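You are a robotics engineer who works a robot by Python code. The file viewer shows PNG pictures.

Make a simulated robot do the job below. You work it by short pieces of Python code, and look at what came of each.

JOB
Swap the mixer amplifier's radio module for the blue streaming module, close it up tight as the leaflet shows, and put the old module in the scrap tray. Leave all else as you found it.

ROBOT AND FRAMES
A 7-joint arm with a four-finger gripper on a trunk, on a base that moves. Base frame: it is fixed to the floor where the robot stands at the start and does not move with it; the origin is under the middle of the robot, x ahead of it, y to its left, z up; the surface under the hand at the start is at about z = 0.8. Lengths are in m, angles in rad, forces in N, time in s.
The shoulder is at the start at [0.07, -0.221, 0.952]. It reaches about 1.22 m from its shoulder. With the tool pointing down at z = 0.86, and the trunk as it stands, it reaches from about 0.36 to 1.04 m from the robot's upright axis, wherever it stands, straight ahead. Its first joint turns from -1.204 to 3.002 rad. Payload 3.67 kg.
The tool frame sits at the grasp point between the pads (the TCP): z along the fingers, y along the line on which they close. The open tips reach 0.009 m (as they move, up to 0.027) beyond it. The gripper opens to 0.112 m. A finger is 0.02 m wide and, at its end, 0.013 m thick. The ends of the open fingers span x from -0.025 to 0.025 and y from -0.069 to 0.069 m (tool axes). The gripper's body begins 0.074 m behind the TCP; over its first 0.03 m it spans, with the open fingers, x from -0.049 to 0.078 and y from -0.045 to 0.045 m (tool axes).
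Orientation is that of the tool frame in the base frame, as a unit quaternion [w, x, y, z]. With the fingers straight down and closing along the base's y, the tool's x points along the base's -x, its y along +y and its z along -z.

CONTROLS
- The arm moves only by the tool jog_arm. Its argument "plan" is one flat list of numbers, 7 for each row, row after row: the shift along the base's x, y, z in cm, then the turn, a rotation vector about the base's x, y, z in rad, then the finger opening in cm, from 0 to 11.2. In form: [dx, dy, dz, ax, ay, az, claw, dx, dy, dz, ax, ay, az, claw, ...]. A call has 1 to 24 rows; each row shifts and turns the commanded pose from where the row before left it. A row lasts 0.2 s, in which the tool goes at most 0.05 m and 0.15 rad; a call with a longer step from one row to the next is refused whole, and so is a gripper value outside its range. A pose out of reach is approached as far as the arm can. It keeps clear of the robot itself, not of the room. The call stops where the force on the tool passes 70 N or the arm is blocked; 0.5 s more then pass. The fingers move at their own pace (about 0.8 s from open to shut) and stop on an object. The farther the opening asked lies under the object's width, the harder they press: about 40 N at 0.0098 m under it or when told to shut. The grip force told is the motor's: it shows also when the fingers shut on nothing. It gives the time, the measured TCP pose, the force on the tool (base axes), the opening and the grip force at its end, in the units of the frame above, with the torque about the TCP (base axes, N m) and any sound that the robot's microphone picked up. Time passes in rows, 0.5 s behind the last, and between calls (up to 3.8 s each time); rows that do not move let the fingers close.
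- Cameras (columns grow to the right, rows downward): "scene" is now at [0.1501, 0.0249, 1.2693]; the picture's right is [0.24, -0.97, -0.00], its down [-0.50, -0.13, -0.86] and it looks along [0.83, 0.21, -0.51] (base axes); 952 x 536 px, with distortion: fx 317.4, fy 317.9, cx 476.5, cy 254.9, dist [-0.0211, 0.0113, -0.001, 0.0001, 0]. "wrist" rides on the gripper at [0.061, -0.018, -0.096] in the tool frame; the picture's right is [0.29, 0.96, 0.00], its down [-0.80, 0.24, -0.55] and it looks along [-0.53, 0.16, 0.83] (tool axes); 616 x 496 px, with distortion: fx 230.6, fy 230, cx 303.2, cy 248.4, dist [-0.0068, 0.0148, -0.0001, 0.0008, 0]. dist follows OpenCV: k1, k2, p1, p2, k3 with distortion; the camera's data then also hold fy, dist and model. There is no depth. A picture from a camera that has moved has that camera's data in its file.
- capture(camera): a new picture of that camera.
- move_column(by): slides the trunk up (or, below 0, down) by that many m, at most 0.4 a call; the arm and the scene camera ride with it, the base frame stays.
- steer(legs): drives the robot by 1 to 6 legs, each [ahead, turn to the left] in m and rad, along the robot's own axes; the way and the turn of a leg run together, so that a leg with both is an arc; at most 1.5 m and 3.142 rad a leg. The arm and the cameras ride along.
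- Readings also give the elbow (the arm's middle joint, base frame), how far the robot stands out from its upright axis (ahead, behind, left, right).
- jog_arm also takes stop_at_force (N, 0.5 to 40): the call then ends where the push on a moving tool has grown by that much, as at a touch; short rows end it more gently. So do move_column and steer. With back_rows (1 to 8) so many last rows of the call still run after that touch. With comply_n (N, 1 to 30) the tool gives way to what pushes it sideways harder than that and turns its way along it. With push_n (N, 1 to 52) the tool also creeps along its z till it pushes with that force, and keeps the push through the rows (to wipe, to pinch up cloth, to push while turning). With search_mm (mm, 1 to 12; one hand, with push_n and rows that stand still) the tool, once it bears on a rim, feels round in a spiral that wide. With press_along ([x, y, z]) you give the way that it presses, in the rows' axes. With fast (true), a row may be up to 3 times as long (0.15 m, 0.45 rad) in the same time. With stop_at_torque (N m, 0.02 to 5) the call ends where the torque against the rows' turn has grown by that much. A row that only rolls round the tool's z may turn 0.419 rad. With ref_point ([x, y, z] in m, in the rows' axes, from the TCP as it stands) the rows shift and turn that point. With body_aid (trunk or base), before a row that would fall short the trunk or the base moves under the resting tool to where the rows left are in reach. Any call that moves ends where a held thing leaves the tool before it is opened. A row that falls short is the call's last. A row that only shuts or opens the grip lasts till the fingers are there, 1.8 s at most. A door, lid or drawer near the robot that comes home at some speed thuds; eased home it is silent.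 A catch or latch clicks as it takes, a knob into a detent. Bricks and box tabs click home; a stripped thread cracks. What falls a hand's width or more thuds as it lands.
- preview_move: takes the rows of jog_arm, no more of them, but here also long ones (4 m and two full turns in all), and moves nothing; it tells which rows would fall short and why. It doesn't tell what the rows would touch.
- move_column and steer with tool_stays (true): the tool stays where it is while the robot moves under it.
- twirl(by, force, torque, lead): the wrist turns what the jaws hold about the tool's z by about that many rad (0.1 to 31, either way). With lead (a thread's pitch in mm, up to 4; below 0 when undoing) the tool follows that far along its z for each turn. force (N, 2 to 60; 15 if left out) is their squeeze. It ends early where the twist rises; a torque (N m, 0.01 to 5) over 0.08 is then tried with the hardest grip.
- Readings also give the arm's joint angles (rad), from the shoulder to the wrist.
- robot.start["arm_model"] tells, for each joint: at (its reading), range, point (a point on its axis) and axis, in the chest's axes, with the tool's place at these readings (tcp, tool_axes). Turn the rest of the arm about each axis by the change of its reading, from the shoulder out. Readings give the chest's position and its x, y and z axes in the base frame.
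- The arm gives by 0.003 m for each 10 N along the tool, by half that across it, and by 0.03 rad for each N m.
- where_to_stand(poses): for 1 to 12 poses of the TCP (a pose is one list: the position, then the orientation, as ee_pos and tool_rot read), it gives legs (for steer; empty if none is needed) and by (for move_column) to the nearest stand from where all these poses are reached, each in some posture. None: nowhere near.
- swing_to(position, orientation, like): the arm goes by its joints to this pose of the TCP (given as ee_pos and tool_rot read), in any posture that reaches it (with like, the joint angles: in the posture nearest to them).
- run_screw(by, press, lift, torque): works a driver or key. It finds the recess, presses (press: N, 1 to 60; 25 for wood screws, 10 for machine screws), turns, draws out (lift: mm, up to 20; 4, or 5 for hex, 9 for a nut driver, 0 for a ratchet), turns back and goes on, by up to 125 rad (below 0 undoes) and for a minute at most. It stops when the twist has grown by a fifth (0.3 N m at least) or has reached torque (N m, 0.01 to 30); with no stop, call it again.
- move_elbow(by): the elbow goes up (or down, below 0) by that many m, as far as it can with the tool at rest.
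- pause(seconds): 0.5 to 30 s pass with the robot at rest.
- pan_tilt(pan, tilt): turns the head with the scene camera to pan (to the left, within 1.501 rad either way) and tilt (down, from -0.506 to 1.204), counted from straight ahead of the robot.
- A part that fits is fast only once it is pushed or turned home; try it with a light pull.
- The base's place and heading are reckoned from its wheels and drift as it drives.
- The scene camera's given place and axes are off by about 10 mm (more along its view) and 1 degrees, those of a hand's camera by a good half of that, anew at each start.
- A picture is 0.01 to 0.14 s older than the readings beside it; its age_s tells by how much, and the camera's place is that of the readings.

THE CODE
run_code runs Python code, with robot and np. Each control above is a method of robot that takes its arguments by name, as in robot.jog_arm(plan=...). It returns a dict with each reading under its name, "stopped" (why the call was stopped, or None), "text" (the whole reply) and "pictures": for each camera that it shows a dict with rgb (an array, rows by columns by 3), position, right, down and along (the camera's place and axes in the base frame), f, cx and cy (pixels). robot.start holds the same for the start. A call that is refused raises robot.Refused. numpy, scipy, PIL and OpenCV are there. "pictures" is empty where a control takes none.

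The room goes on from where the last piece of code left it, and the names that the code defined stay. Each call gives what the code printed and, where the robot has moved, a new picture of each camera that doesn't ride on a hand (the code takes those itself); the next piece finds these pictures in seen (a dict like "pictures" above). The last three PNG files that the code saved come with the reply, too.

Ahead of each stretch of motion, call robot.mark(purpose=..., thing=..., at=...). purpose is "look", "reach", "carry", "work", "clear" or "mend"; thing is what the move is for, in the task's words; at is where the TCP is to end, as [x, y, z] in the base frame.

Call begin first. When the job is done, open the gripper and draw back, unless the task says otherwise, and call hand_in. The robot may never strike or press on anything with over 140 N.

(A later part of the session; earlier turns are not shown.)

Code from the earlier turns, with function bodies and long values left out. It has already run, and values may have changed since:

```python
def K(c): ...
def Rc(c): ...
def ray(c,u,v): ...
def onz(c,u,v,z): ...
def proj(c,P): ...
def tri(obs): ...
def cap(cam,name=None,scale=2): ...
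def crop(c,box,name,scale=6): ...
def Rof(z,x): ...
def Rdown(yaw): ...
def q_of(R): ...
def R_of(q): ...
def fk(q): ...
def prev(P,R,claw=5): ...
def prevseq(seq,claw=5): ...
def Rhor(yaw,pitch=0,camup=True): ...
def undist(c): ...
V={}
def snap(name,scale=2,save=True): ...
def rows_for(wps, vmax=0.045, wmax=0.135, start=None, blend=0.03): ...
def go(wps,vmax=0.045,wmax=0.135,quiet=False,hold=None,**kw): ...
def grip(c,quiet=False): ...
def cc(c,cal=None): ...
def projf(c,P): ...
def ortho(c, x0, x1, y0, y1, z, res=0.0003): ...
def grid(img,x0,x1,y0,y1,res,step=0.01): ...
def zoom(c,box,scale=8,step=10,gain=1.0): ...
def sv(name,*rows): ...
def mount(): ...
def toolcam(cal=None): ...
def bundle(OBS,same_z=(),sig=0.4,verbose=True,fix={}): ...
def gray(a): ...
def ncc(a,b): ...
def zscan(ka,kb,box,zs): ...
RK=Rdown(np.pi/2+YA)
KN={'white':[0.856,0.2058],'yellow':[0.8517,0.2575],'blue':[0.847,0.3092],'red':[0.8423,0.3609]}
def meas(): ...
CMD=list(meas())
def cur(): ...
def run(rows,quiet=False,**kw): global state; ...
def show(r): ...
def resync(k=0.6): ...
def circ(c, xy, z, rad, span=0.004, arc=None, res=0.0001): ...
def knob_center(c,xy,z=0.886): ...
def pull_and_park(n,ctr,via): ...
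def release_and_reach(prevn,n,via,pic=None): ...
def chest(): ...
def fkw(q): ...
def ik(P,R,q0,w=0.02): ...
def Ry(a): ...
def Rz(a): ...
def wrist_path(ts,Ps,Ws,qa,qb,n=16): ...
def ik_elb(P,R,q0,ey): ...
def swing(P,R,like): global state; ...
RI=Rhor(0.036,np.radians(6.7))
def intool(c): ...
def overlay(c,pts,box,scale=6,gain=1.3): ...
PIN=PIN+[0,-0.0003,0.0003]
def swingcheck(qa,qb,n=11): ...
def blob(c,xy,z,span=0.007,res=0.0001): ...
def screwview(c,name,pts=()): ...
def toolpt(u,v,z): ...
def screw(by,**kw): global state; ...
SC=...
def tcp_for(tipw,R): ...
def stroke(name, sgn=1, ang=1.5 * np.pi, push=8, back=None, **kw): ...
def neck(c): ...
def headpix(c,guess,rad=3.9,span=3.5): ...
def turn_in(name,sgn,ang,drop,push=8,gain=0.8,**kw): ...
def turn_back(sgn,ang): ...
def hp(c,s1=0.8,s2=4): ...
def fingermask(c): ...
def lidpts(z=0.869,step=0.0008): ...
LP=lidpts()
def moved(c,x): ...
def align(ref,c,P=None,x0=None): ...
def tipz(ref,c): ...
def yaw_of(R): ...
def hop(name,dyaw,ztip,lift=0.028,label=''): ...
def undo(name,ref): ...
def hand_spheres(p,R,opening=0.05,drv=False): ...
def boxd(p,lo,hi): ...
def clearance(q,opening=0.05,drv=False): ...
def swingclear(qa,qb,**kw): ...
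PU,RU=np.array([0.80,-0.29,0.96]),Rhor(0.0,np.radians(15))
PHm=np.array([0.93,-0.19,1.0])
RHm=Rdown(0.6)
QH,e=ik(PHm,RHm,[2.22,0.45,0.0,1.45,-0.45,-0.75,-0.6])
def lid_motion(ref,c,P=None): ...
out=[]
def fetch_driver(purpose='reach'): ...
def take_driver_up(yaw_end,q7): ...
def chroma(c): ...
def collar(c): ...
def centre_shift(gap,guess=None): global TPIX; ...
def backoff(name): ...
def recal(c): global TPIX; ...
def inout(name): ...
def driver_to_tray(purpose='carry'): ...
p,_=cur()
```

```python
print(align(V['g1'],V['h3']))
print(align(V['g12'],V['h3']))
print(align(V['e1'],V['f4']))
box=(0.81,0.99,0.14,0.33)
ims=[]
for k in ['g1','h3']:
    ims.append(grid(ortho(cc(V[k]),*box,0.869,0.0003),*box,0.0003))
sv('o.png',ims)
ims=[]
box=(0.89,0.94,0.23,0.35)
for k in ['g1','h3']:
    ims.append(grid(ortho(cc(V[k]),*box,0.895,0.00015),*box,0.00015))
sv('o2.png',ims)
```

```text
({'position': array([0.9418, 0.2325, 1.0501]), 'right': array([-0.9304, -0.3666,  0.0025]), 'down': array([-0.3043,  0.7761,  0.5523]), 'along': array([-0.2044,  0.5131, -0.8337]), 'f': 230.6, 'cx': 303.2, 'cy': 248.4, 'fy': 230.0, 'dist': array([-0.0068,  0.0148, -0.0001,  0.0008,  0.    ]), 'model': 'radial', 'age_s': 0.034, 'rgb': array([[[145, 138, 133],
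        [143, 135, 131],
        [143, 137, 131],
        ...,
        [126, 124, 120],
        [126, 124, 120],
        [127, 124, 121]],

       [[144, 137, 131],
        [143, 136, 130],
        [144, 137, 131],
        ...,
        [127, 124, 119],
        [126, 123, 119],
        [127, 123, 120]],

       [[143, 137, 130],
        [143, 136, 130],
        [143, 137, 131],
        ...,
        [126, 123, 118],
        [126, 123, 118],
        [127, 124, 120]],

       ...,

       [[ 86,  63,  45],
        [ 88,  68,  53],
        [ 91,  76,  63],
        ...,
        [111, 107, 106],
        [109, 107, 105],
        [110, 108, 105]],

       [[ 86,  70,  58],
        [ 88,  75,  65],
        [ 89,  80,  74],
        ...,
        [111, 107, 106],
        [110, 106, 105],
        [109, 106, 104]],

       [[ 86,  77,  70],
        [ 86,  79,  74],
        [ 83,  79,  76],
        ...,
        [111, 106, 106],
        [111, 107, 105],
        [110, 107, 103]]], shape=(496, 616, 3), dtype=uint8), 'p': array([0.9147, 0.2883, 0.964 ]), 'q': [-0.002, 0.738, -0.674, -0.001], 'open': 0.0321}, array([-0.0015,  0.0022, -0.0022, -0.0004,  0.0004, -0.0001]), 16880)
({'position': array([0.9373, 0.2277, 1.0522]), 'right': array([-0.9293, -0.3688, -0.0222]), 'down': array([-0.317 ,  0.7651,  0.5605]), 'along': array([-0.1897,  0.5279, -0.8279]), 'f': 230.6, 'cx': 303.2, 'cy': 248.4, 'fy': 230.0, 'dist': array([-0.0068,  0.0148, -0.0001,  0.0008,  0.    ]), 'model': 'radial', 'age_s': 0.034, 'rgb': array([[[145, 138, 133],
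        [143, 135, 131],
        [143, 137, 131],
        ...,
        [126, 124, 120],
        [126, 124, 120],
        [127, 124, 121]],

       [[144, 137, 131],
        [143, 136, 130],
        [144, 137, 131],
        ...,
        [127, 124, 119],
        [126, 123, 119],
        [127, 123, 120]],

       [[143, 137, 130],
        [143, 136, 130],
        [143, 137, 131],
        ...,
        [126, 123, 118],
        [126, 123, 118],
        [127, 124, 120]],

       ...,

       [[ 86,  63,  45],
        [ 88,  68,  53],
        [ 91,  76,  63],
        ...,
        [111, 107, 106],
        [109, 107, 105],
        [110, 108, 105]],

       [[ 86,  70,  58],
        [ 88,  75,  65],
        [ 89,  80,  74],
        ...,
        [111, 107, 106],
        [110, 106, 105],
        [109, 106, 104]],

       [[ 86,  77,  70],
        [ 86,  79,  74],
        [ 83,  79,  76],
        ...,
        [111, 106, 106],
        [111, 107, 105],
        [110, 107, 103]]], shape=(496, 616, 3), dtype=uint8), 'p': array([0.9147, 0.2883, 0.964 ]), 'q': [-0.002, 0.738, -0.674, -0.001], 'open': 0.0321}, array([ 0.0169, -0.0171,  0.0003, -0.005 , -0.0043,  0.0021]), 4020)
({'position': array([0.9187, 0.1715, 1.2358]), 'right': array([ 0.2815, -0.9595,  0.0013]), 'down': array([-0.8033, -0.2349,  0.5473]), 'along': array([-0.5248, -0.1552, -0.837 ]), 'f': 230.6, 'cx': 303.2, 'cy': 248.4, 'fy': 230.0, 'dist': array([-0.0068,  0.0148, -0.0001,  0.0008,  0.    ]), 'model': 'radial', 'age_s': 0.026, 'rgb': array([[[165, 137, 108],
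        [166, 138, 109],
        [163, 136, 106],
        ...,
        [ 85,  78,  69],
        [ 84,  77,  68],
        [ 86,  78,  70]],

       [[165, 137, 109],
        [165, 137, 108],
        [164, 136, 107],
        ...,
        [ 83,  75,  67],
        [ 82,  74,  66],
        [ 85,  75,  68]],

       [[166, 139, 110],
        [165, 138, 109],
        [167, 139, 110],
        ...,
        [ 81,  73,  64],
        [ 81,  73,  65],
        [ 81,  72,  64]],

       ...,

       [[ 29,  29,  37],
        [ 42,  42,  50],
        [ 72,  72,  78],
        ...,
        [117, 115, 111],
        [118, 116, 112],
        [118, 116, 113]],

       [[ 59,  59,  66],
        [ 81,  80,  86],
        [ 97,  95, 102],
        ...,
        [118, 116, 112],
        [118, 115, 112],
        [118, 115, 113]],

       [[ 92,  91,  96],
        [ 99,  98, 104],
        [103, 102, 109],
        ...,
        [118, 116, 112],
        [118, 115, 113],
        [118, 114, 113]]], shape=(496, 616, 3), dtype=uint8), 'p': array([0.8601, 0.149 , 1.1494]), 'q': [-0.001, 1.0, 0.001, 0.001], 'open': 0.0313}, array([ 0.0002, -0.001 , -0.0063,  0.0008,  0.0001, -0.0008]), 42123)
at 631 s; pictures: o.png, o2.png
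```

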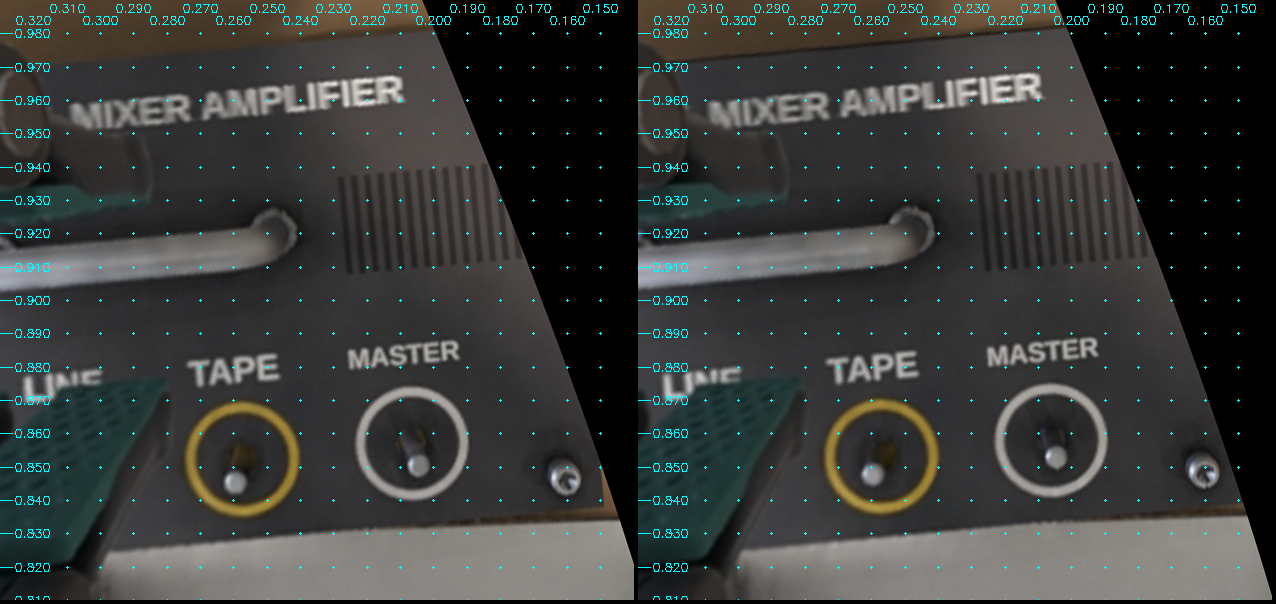

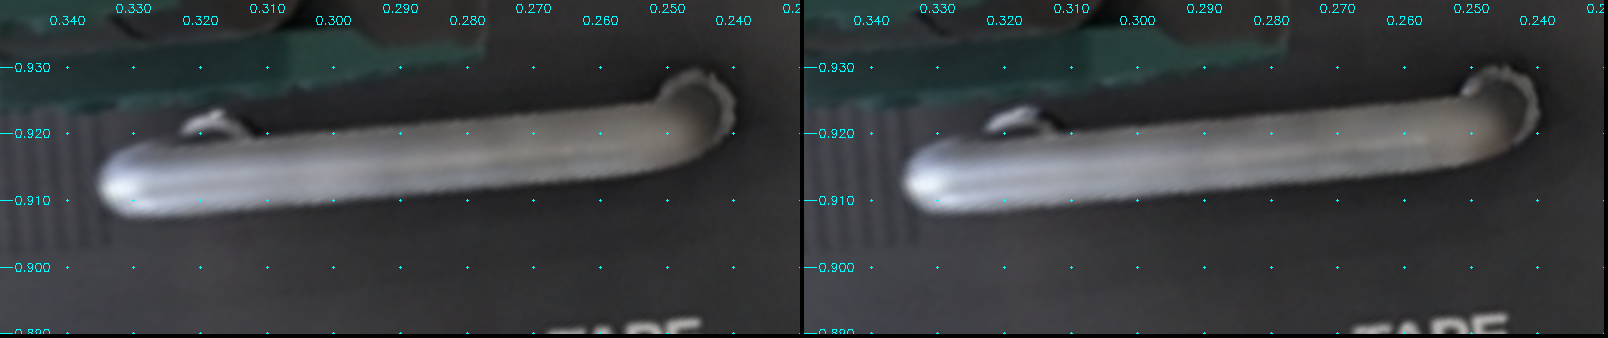

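```python
box=(0.80,1.0,0.13,0.47)
ims=[]
for k in ['e1','f4']:
    ims.append([grid(ortho(cc(V[k]),*box,0.869,0.0003),*box,0.0003)])
sv('o.png',*ims)
ims=[]
for k in ['f3','FL_out','BL_out']:
    box=(0.80,0.86,0.37,0.43)
    ims.append(grid(ortho(cc(V[k]),*box,0.872,0.00012),*box,0.00012))
sv('o2.png',ims)
```

```text
at 631 s; pictures: o.png, o2.png
```

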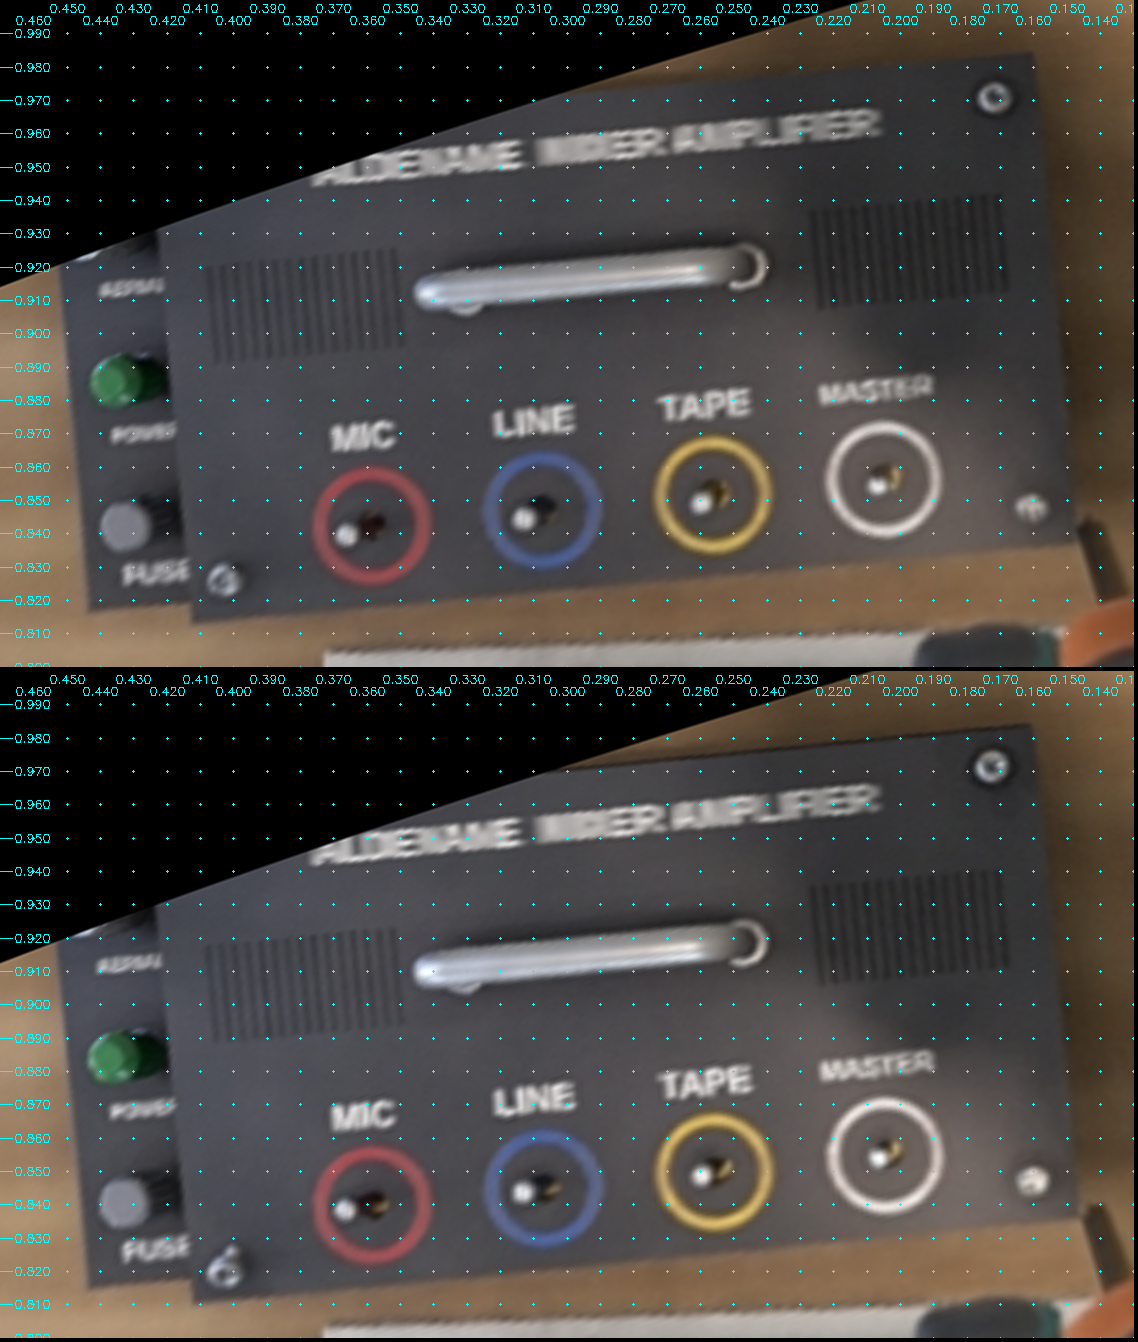

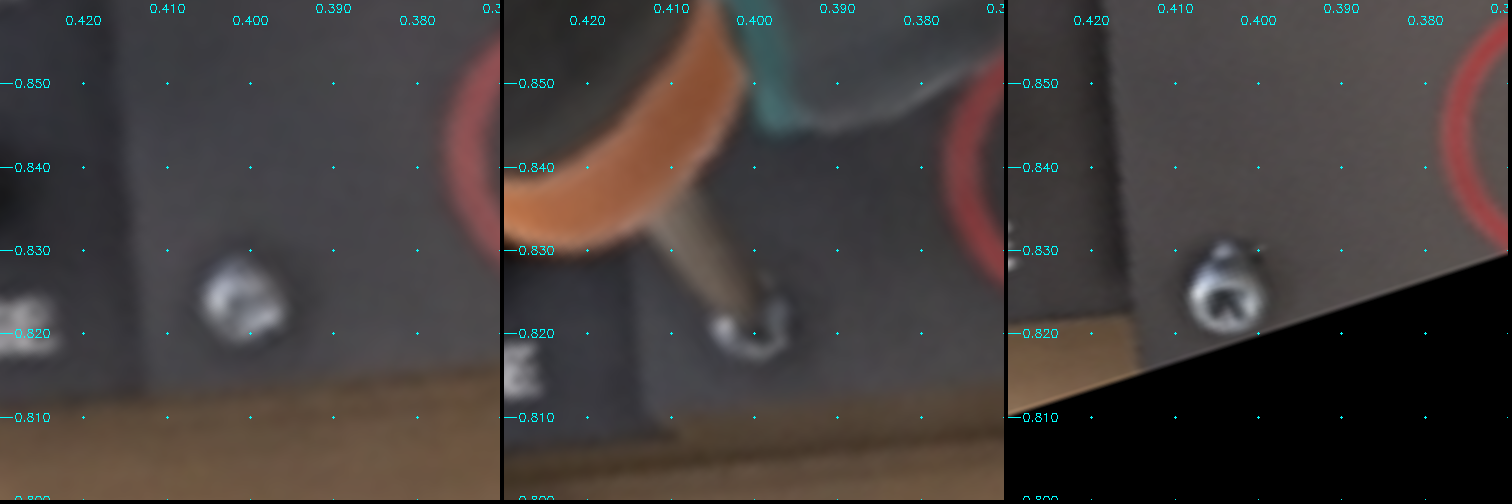

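```python
PG2=np.array([0.9165,0.2878,0.9055])
robot.mark(purpose="reach", thing="lid handle", at=[float(x) for x in PG2])
r=go([(PG2+np.array([0,0,0.015]),RK,3.0),(PG2,RK,3.0)],vmax=0.02)
c=snap('i1',save=False)
r=grip(0)
c=snap('i2',save=True)
print(np.round(lid_motion(V['g7'],V['i2'])[0],4) if isinstance(lid_motion(V['g7'],V['i2']),tuple) else lid_motion(V['g7'],V['i2']))
```

```text
pos [0.9165, 0.2872, 0.9052] q [-0.002, 0.738, -0.674, -0.001] F [0.4, 0.7, 0.2] T [0.03, 0.02, -0.02] open 0.0296 grip 0.0 J [2.009, -0.017, 0.407, 1.487, -0.618, -0.648, -0.939] elb [0.6661, 0.0977, 1.4907] t 632.0
  > stops so far: 1
pos [0.9165, 0.2869, 0.905] q [-0.002, 0.74, -0.673, -0.001] F [-1.2, -0.3, -0.3] T [-0.12, -0.01, 0.09] open 0.0093 grip 40.3 J [2.007, -0.017, 0.408, 1.487, -0.618, -0.648, -0.942] elb [0.6694, 0.0978, 1.492] t 632.5
  > mean force: [-0.46, -0.11, 0.25]
  > stops so far: 1
[[ 1.     -0.0095  0.0011]
 [ 0.0095  1.     -0.0023]
 [-0.001   0.0023  1.    ]]
at 633 s; pictures: scene, i2.png
```

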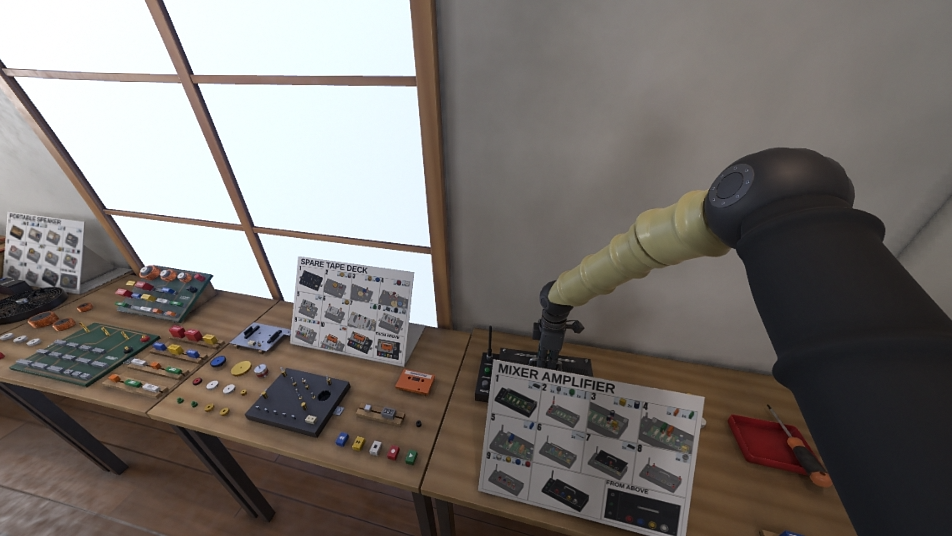

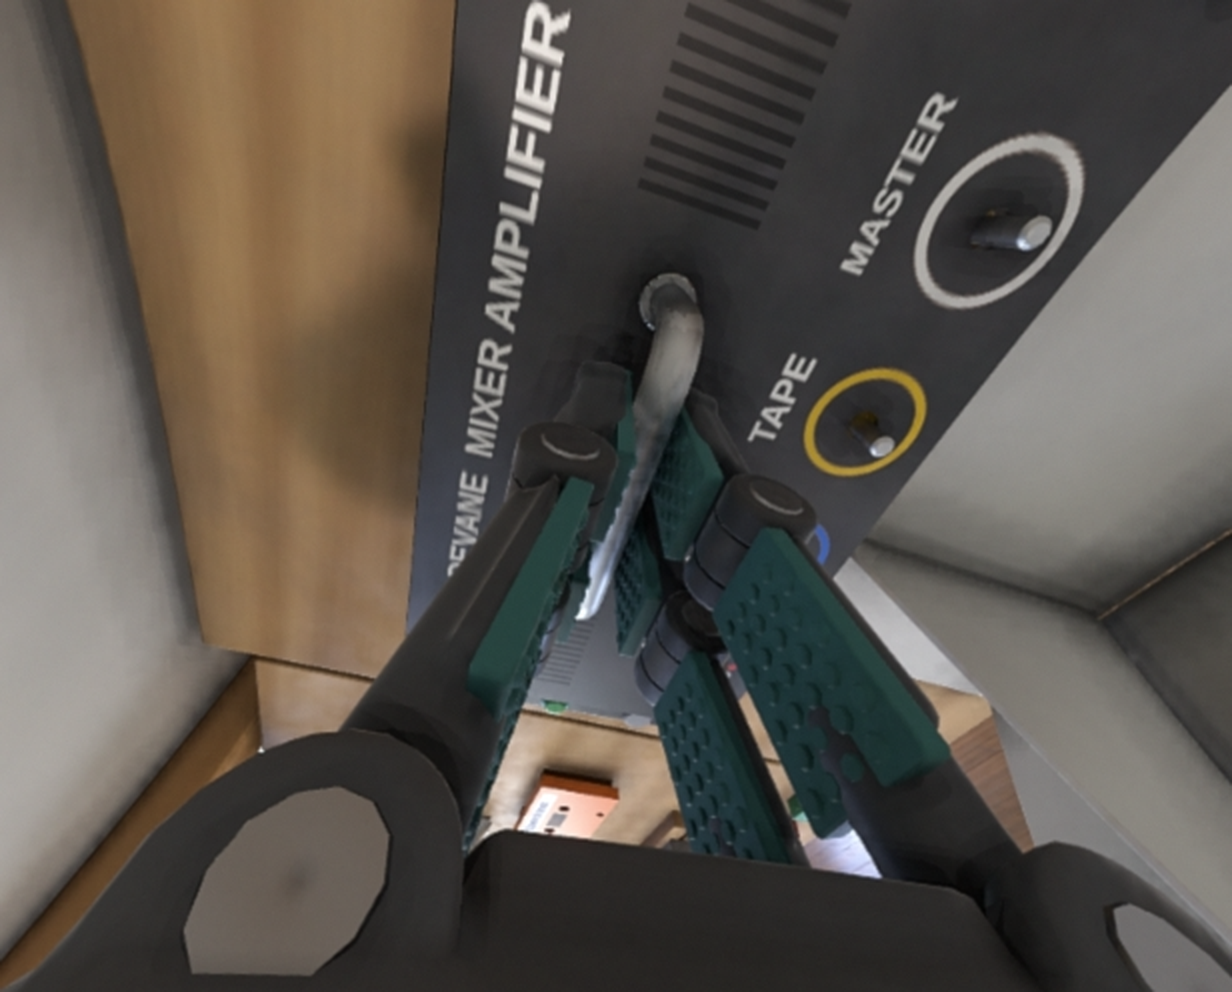

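```python
robot.mark(purpose="carry", thing="lid", at=[0.9165,0.2878,0.94])
r=go([(PG2+np.array([0,0,0.03]),RK,0)],vmax=0.0025,stop_at_force=8)
c=snap('i3',save=True)
out=lid_motion(V['i2'],V['i3']); print([np.round(o,4) for o in out])
```

```text
pos [0.9154, 0.2885, 0.9168] q [0.002, 0.741, -0.672, -0.002] F [-3.5, 0.4, -2.9] T [-0.01, 0.03, 0.08] open 0.0093 grip 40.0 J [2.023, -0.014, 0.414, 1.492, -0.613, -0.665, -0.949] elb [0.6596, 0.0952, 1.4993] t 634.8
  > stops so far: 1
  > stopped in row 9: the force on the tool changed by as much as was asked; the commanded pose now lies on the row's line, as far along as the tool got
Traceback (most recent call last):
  File "code93", line 4, in <module>
    out=lid_motion(V['i2'],V['i3']); print([np.round(o,4) for o in out])
                                            ~~~~~~~~^^^^^
TypeError: unsupported operand type(s) for *: 'function' and 'float'
at 635 s; pictures: scene, i3.png
```

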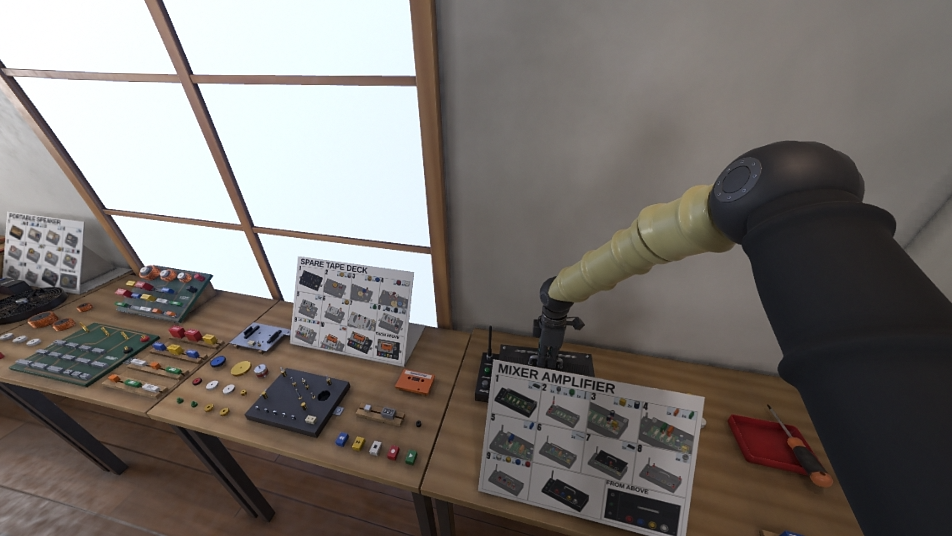

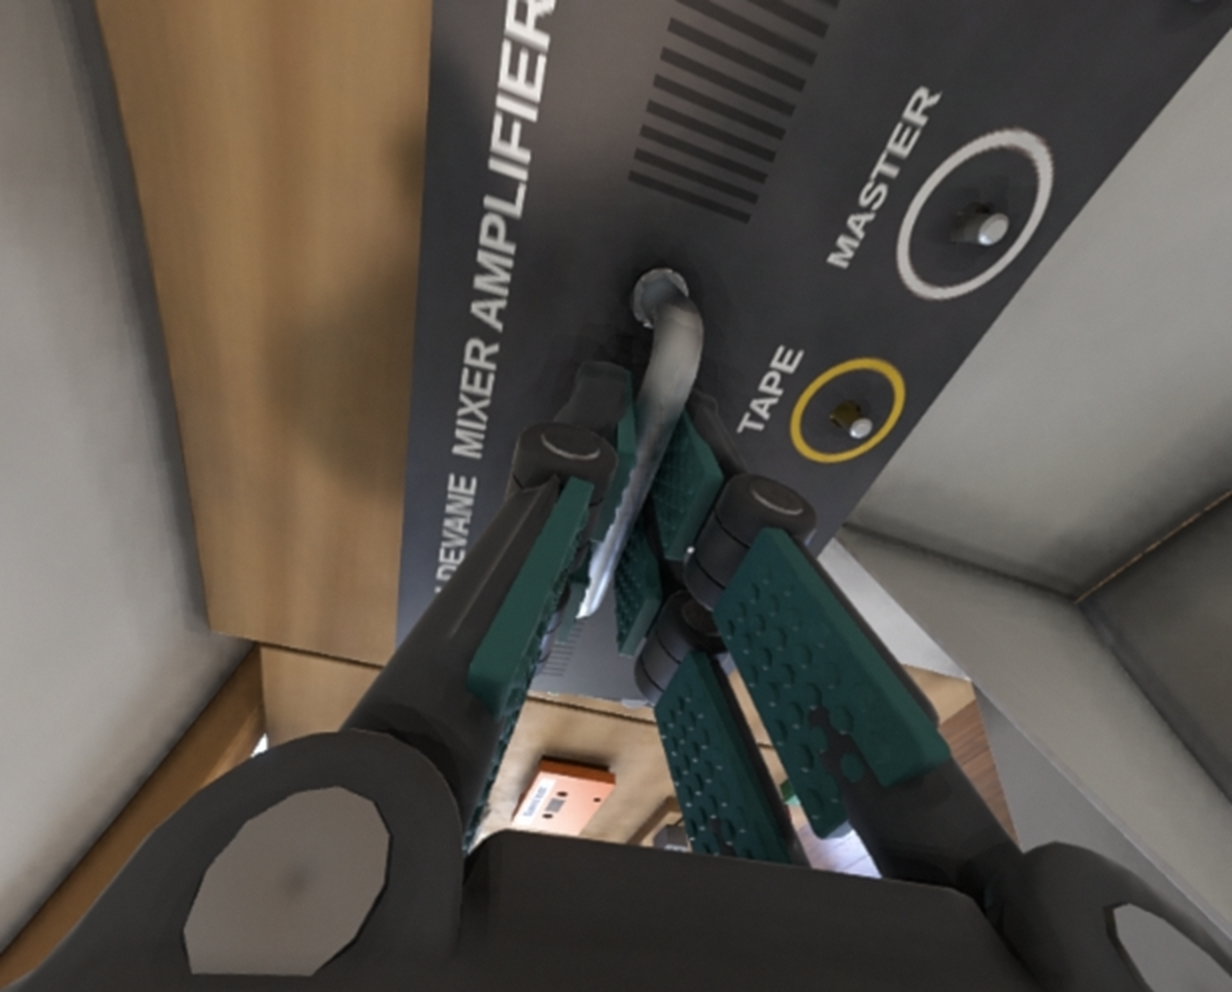

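```python
from scipy.spatial.transform import Rotation as Rot
print(type(out),len(out),[type(o) for o in out])
Rm,fn=out[0],out[1]
print('rot',np.round(Rot.from_matrix(Rm).as_rotvec(),4), out[2:] )
for n,xy in SC.items():
    P=np.r_[xy[:2],0.869]; print(n,np.round(fn(P)-P,4))
for n,xy in KN.items():
    P=np.r_[xy[:2],0.869]; print(n,np.round(fn(P)-P,4))
P=np.array([0.9163,0.288,0.895]); print('bar',np.round(fn(P)-P,4))
print(cur(), meas())
```

```text
<class 'tuple'> 3 [<class 'numpy.ndarray'>, <class 'function'>, <class 'numpy.ndarray'>]
rot [-0.0123 -0.0879  0.0003] (array([ 0.0097,  0.0935,  0.0029,  0.0086, -0.0008, -0.0033]),)
FR [0.0027 0.     0.005 ]
BR [0.0023 0.0001 0.0156]
BL [0.0024 0.0001 0.0109]
FL [ 0.0029 -0.      0.0002]
white [0.0027 0.     0.0052]
yellow [0.0027 0.     0.0041]
blue [0.0028 0.     0.0031]
red [0.0028 0.     0.002 ]
bar [0.0002 0.0004 0.0093]
(array([0.9165, 0.2878, 0.9168]), array([[ 0.0899, -0.996 ,  0.    ],
       [-0.996 , -0.0899,  0.    ],
       [ 0.    ,  0.    , -1.    ]])) (array([0.9154, 0.2885, 0.9168]), array([[ 0.0974, -0.9952, -0.0056],
       [-0.9952, -0.0974, -0.0003],
       [-0.0003,  0.0056, -1.    ]]))
at 635 s; pictures: none, as the robot has not moved
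```

```python
ims=[];ims2=[]
for k in ['g7','i1','i2','i3']:
    box=(0.835,0.88,0.18,0.28)
    ims.append(grid(ortho(cc(V[k]),*box,0.881,0.00015),*box,0.00015))
    for n in ['white','yellow']:
        print(k,n,np.round(circ(V[k],KN[n][:2],0.881,0.0027)[0] if isinstance(circ(V[k],KN[n][:2],0.881,0.0027),tuple) else circ(V[k],KN[n][:2],0.881,0.0027),4))
sv('o.png',ims[:2],ims[2:])
s=robot.capture(camera='scene'); sc=s['pictures']['scene']
from PIL import Image
Image.fromarray(sc['rgb'][315:410,465:610]).resize((145*9,95*9),Image.BICUBIC).save('o2.png')
r=robot.pause(seconds=1); print(r['text'][:900])
```

```text
g7 white [0.8582 0.206 ]
g7 yellow [0.8535 0.2571]
i1 white [0.8564 0.2058]
i1 yellow [0.8513 0.2573]
i2 white [0.8568 0.206 ]
i2 yellow [0.8515 0.2575]
i3 white [0.858  0.2066]
i3 yellow [0.8529 0.2575]
clock: 635.8
ee_pos: [0.9154, 0.2886, 0.9169]
tool_rot: [0.003, 0.74, -0.672, -0.002]
wrist_force: [-4.0, 0.3, -5.1]
mean force: [-3.37, -0.02, -4.58]
torque: [-0.07, 0.03, 0.27]
opening: 0.0093
grasp_force: 40.2
joint angles: [2.023, -0.016, 0.414, 1.491, -0.613, -0.668, -0.949]
elbow: [0.6631, 0.0931, 1.501]
trunk travel left (down, up): [-0.75, 0.09]
robot x, y, heading: [0.1104, 0.2868, 0.004]
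stands out: [0.878, 0.28, 0.3, 0.3]
chest position: [0.1104, 0.2859, 1.3012]
chest axes: [[0.9999, 0.0105, -0.0003], [-0.0105, 0.9999, 0.0002], [0.0003, -0.0002, 1.0]]
head pan, tilt: [0.246, 0.541]
stops so far: 1
at 636 s; pictures: scene, o.png, o2.png
```

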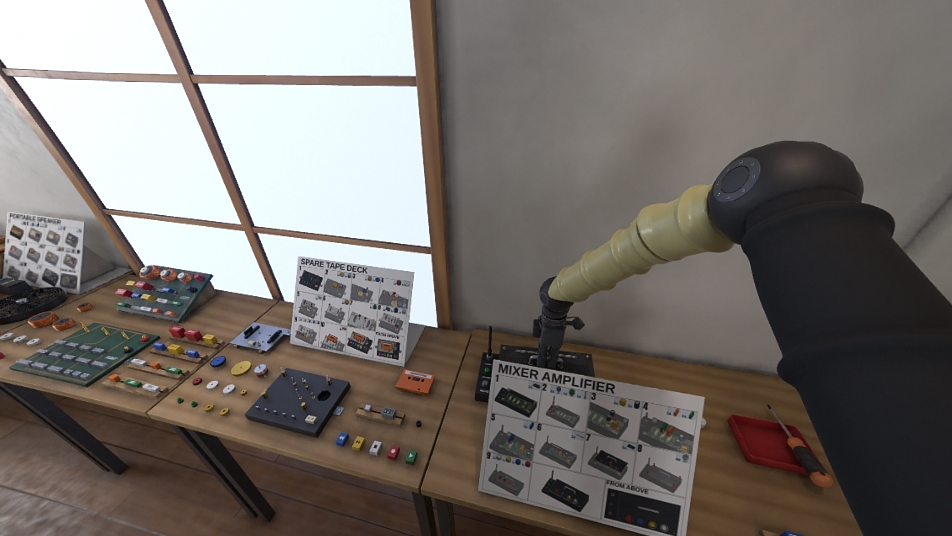

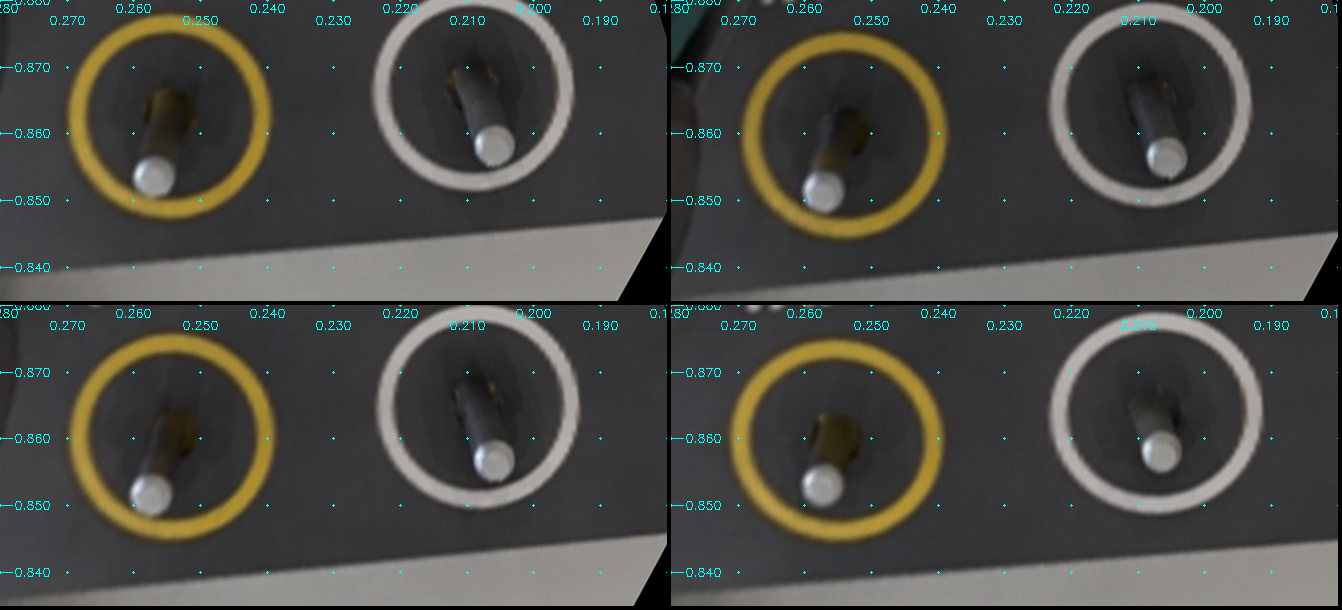

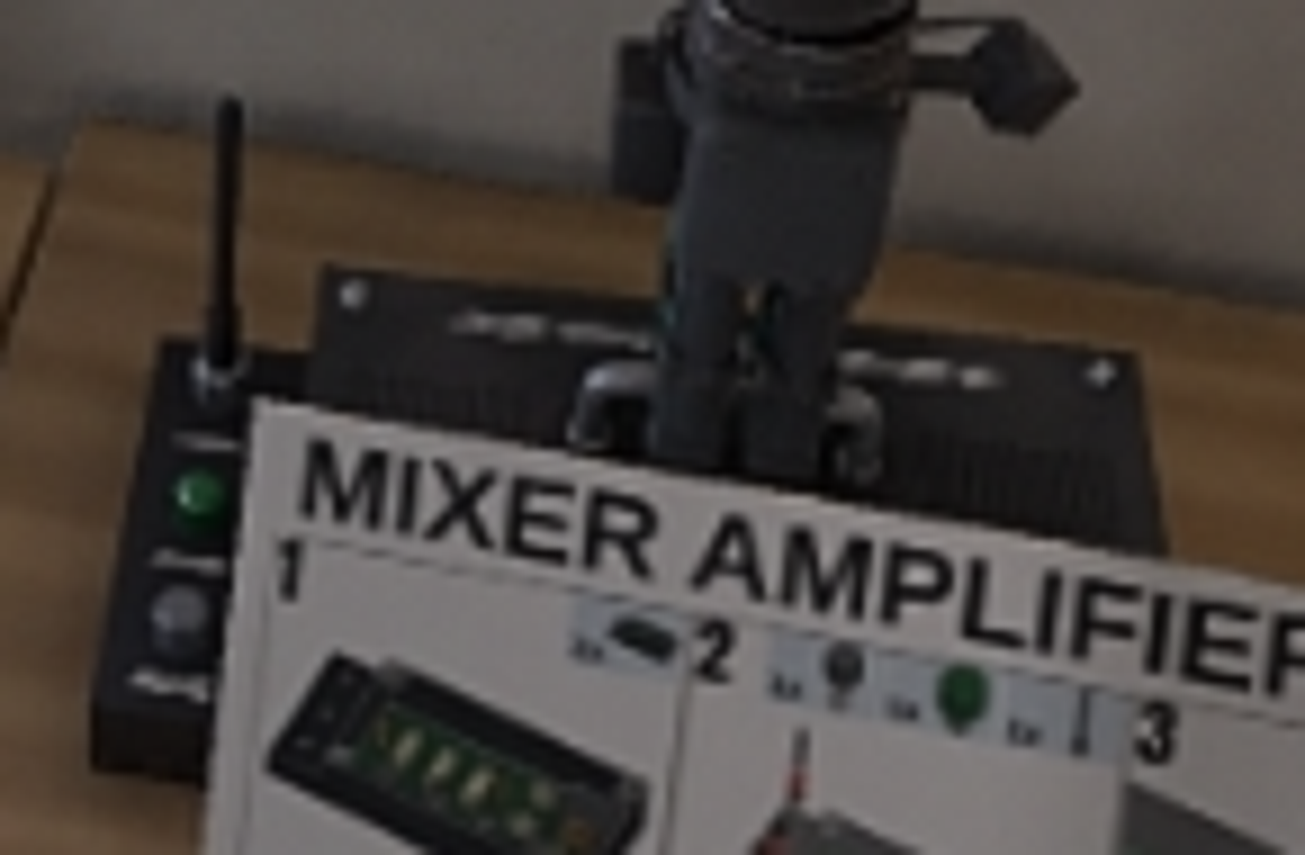

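```python
bar_ax=np.array([-np.sin(0.095),np.cos(0.095),0])
def rot_about(P,R,pt,rv):
    Q=Rot.from_rotvec(rv).as_matrix()
    return pt+Q@(P-pt), Q@R
P0,R0=cur()
barpt=P0+R0@np.array([0,0,0.0105])
P1,R1=rot_about(P0,R0,barpt,bar_ax*0.05)
P1=P1+np.array([-0.0007,0,0])
robot.mark(purpose="mend", thing="lid", at=[float(x) for x in P1])
r=go([(P1,R1,0)],vmax=0.001,wmax=0.012,stop_at_force=6)
r=robot.pause(seconds=0.6); print(r['text'][:260])
c=snap('i4',save=True)
def lidrep(ref,c):
    out=lid_motion(ref,c)
    Rm,fn=out[0],out[1]
    print('rot',np.round(Rot.from_matrix(Rm).as_rotvec(),4),'cam rel',np.round(out[2],4))
    for n,xy in list(SC.items())+[('white',KN['white']),('red',KN['red'])]:
        P=np.r_[xy[:2],0.869]; print(' ',n,np.round(fn(P)-P,4))
    P=np.array([0.9163,0.288,0.895]); print('  bar',np.round(fn(P)-P,4))
    return out
out=lidrep(V['i2'],V['i4'])
```

```text
pos [0.9176, 0.2888, 0.9172] q [0.017, 0.738, -0.674, -0.015] F [-0.2, 0.2, -3.6] T [-0.01, -0.07, 0.01] open 0.0093 grip 40.4 J [2.007, -0.007, 0.428, 1.461, -0.593, -0.724, -0.969] elb [0.6663, 0.0903, 1.493] t 637.5
  > stops so far: 1
clock: 638.1
ee_pos: [0.9177, 0.2888, 0.9172]
tool_rot: [0.018, 0.738, -0.674, -0.015]
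wrist_force: [-0.3, 0.1, -3.4]
mean force: [-0.02, -0.17, -3.47]
torque: [0.01, -0.05, 0.04]
opening: 0.0093
grasp_force: 39.3
joint angles: [2.007, -0.007, 0.428, 1.461, -0
rot [-0.0217 -0.0477 -0.0043] cam rel [ 0.0104  0.0929  0.0025  0.0085 -0.0009 -0.0033]
  FR [ 0.0018 -0.0011  0.0087]
  BR [ 0.0017 -0.0016  0.0143]
  BL [ 0.0029 -0.0016  0.0081]
  FL [ 0.003  -0.0011  0.0025]
  white [ 0.002  -0.0012  0.0081]
  red [ 0.0028 -0.0011  0.0041]
  bar [ 0.0011 -0.0008  0.0092]
at 638 s; pictures: scene, i4.png
```

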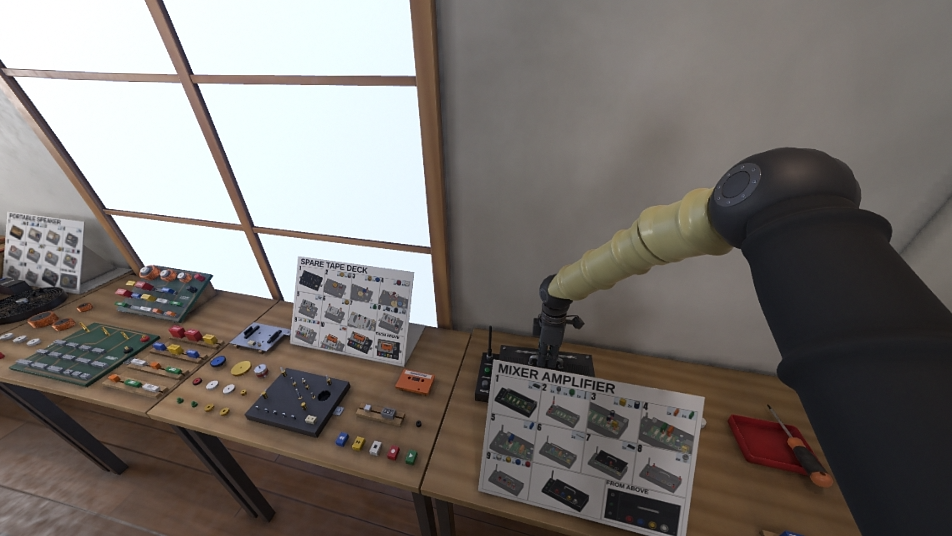

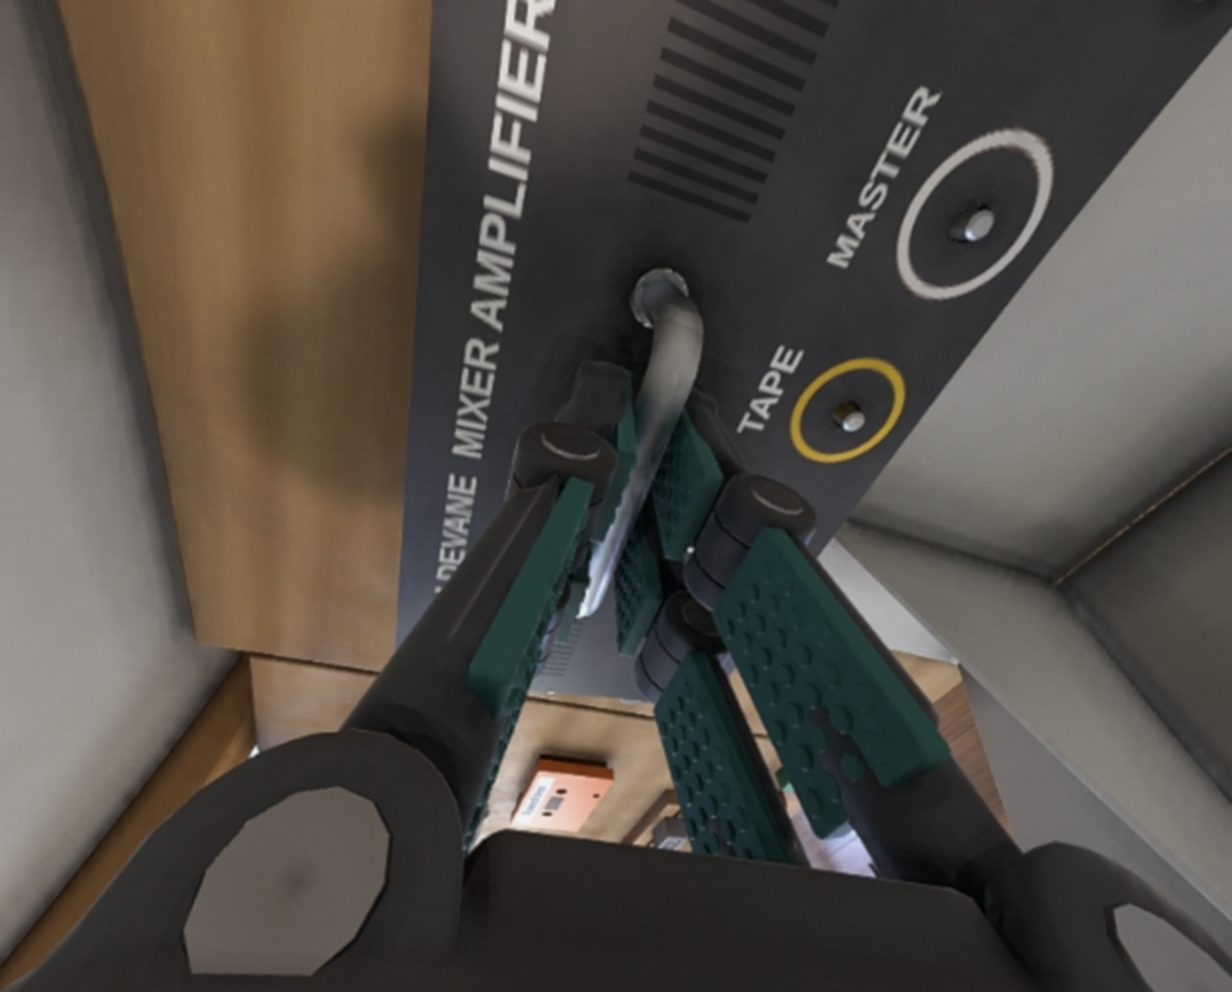

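```python
P0,R0=cur()
barpt=P0+R0@np.array([0,0,0.0105])
P1,R1=rot_about(P0,R0,barpt,bar_ax*0.043+np.array([0.017,0,0]))
P1=P1+np.array([0.0002,0,0.003])
robot.mark(purpose="carry", thing="lid", at=[float(x) for x in P1+np.array([0,0,0.012])])
r=go([(P1,R1,0),(P1+np.array([0,0,0.012]),R1,0)],vmax=0.002,wmax=0.012,stop_at_force=4)
c=snap('i5',save=True)
out=lidrep(V['i2'],V['i5'])
```

```text
pos [0.9183, 0.2879, 0.9326] q [0.028, 0.738, -0.674, -0.039] F [-1.1, 0.3, -4.0] T [0.01, -0.09, 0.0] open 0.0093 grip 40.1 J [2.007, 0.019, 0.459, 1.435, -0.565, -0.799, -1.009] elb [0.6671, 0.074, 1.4906] t 640.6
  > stops so far: 1
rot [-0.0073  0.0007 -0.0048] cam rel [ 0.0096  0.0933  0.003   0.0086 -0.0008 -0.0033]
  FR [0.0014 0.0003 0.0277]
  BR [ 0.0014 -0.0003  0.0275]
  BL [ 0.0026 -0.0002  0.0258]
  FL [0.0025 0.0004 0.0259]
  white [0.0016 0.0003 0.0274]
  red [0.0023 0.0003 0.0262]
  bar [0.002  0.0002 0.0267]
at 641 s; pictures: scene, i5.png
```

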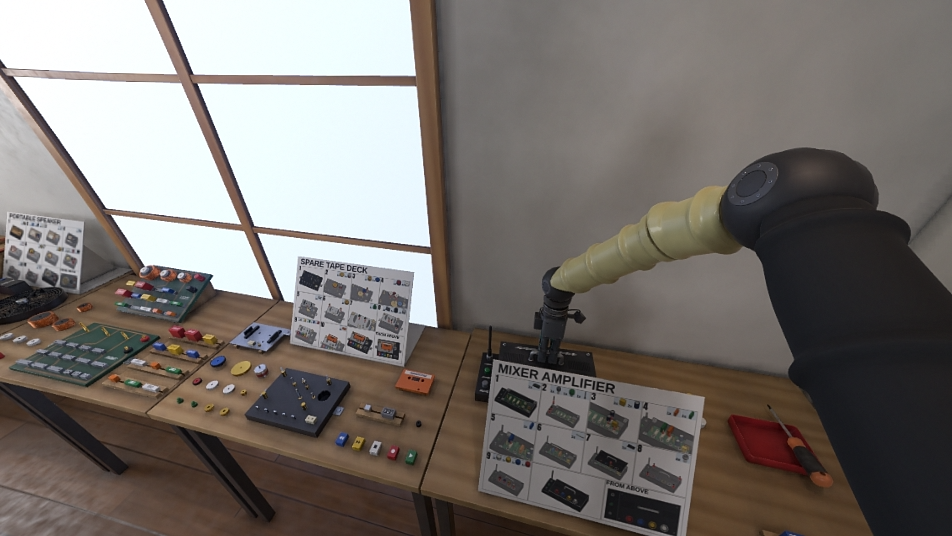

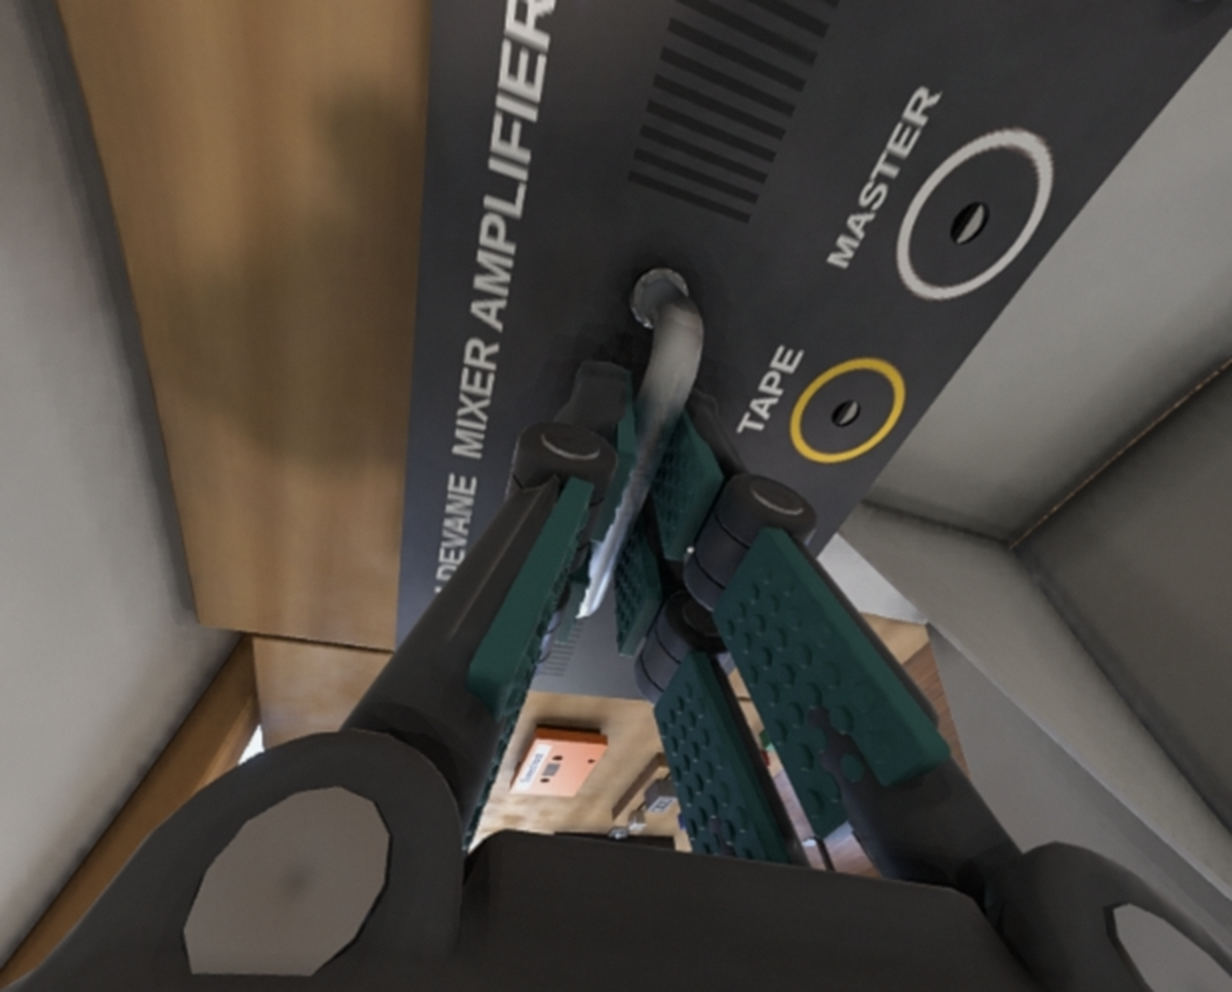

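```python
P0,R0=cur()
LID_HAND=(P0.copy(),R0.copy())   # hand pose with lid level, 26.7 mm above seat, +2 mm in x
PP=P0+np.array([0.0205,-0.3164,-0.0267-0.049])
robot.mark(purpose="carry", thing="lid", at=[float(x) for x in PP])
wps=[(P0+np.array([0,-0.002,0.010]),R0,0),(P0+np.array([0.001,-0.015,0.020]),R0,0),(P0+np.array([0.003,-0.04,0.024]),R0,0),
     (P0+np.array([0.018,-0.285,0.024]),R0,0),(P0+np.array([0.020,-0.308,0.016]),R0,0),(P0+np.array([0.0205,-0.3164,0.0]),R0,0),(PP+np.array([0,0,0.03]),R0,0),(PP+np.array([0,0,0.014]),R0,0)]
r=go(wps,vmax=0.028)
c=snap('i6',save=True)
out=lidrep(V['i2'],V['i6'])
```

```text
pos [0.9382, -0.0281, 0.8704] q [0.028, 0.738, -0.674, -0.039] F [0.1, -0.9, -3.5] T [0.0, -0.08, -0.05] open 0.0093 grip 39.8 J [1.944, 0.398, 0.311, 1.405, -0.67, -0.768, -1.349] elb [0.6493, -0.1198, 1.4461] t 644.4
  > stops so far: 1
rot [-0.0051  0.0012 -0.0053] cam rel [ 0.0092  0.0944  0.0034  0.0087 -0.0007 -0.0034]
  FR [ 0.0207 -0.3158 -0.0355]
  BR [ 0.0208 -0.3165 -0.0357]
  BL [ 0.0221 -0.3164 -0.037 ]
  FL [ 0.022  -0.3157 -0.0368]
  white [ 0.021  -0.3158 -0.0358]
  red [ 0.0218 -0.3158 -0.0366]
  bar [ 0.0214 -0.316  -0.0363]
at 644 s; pictures: scene, i6.png
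```

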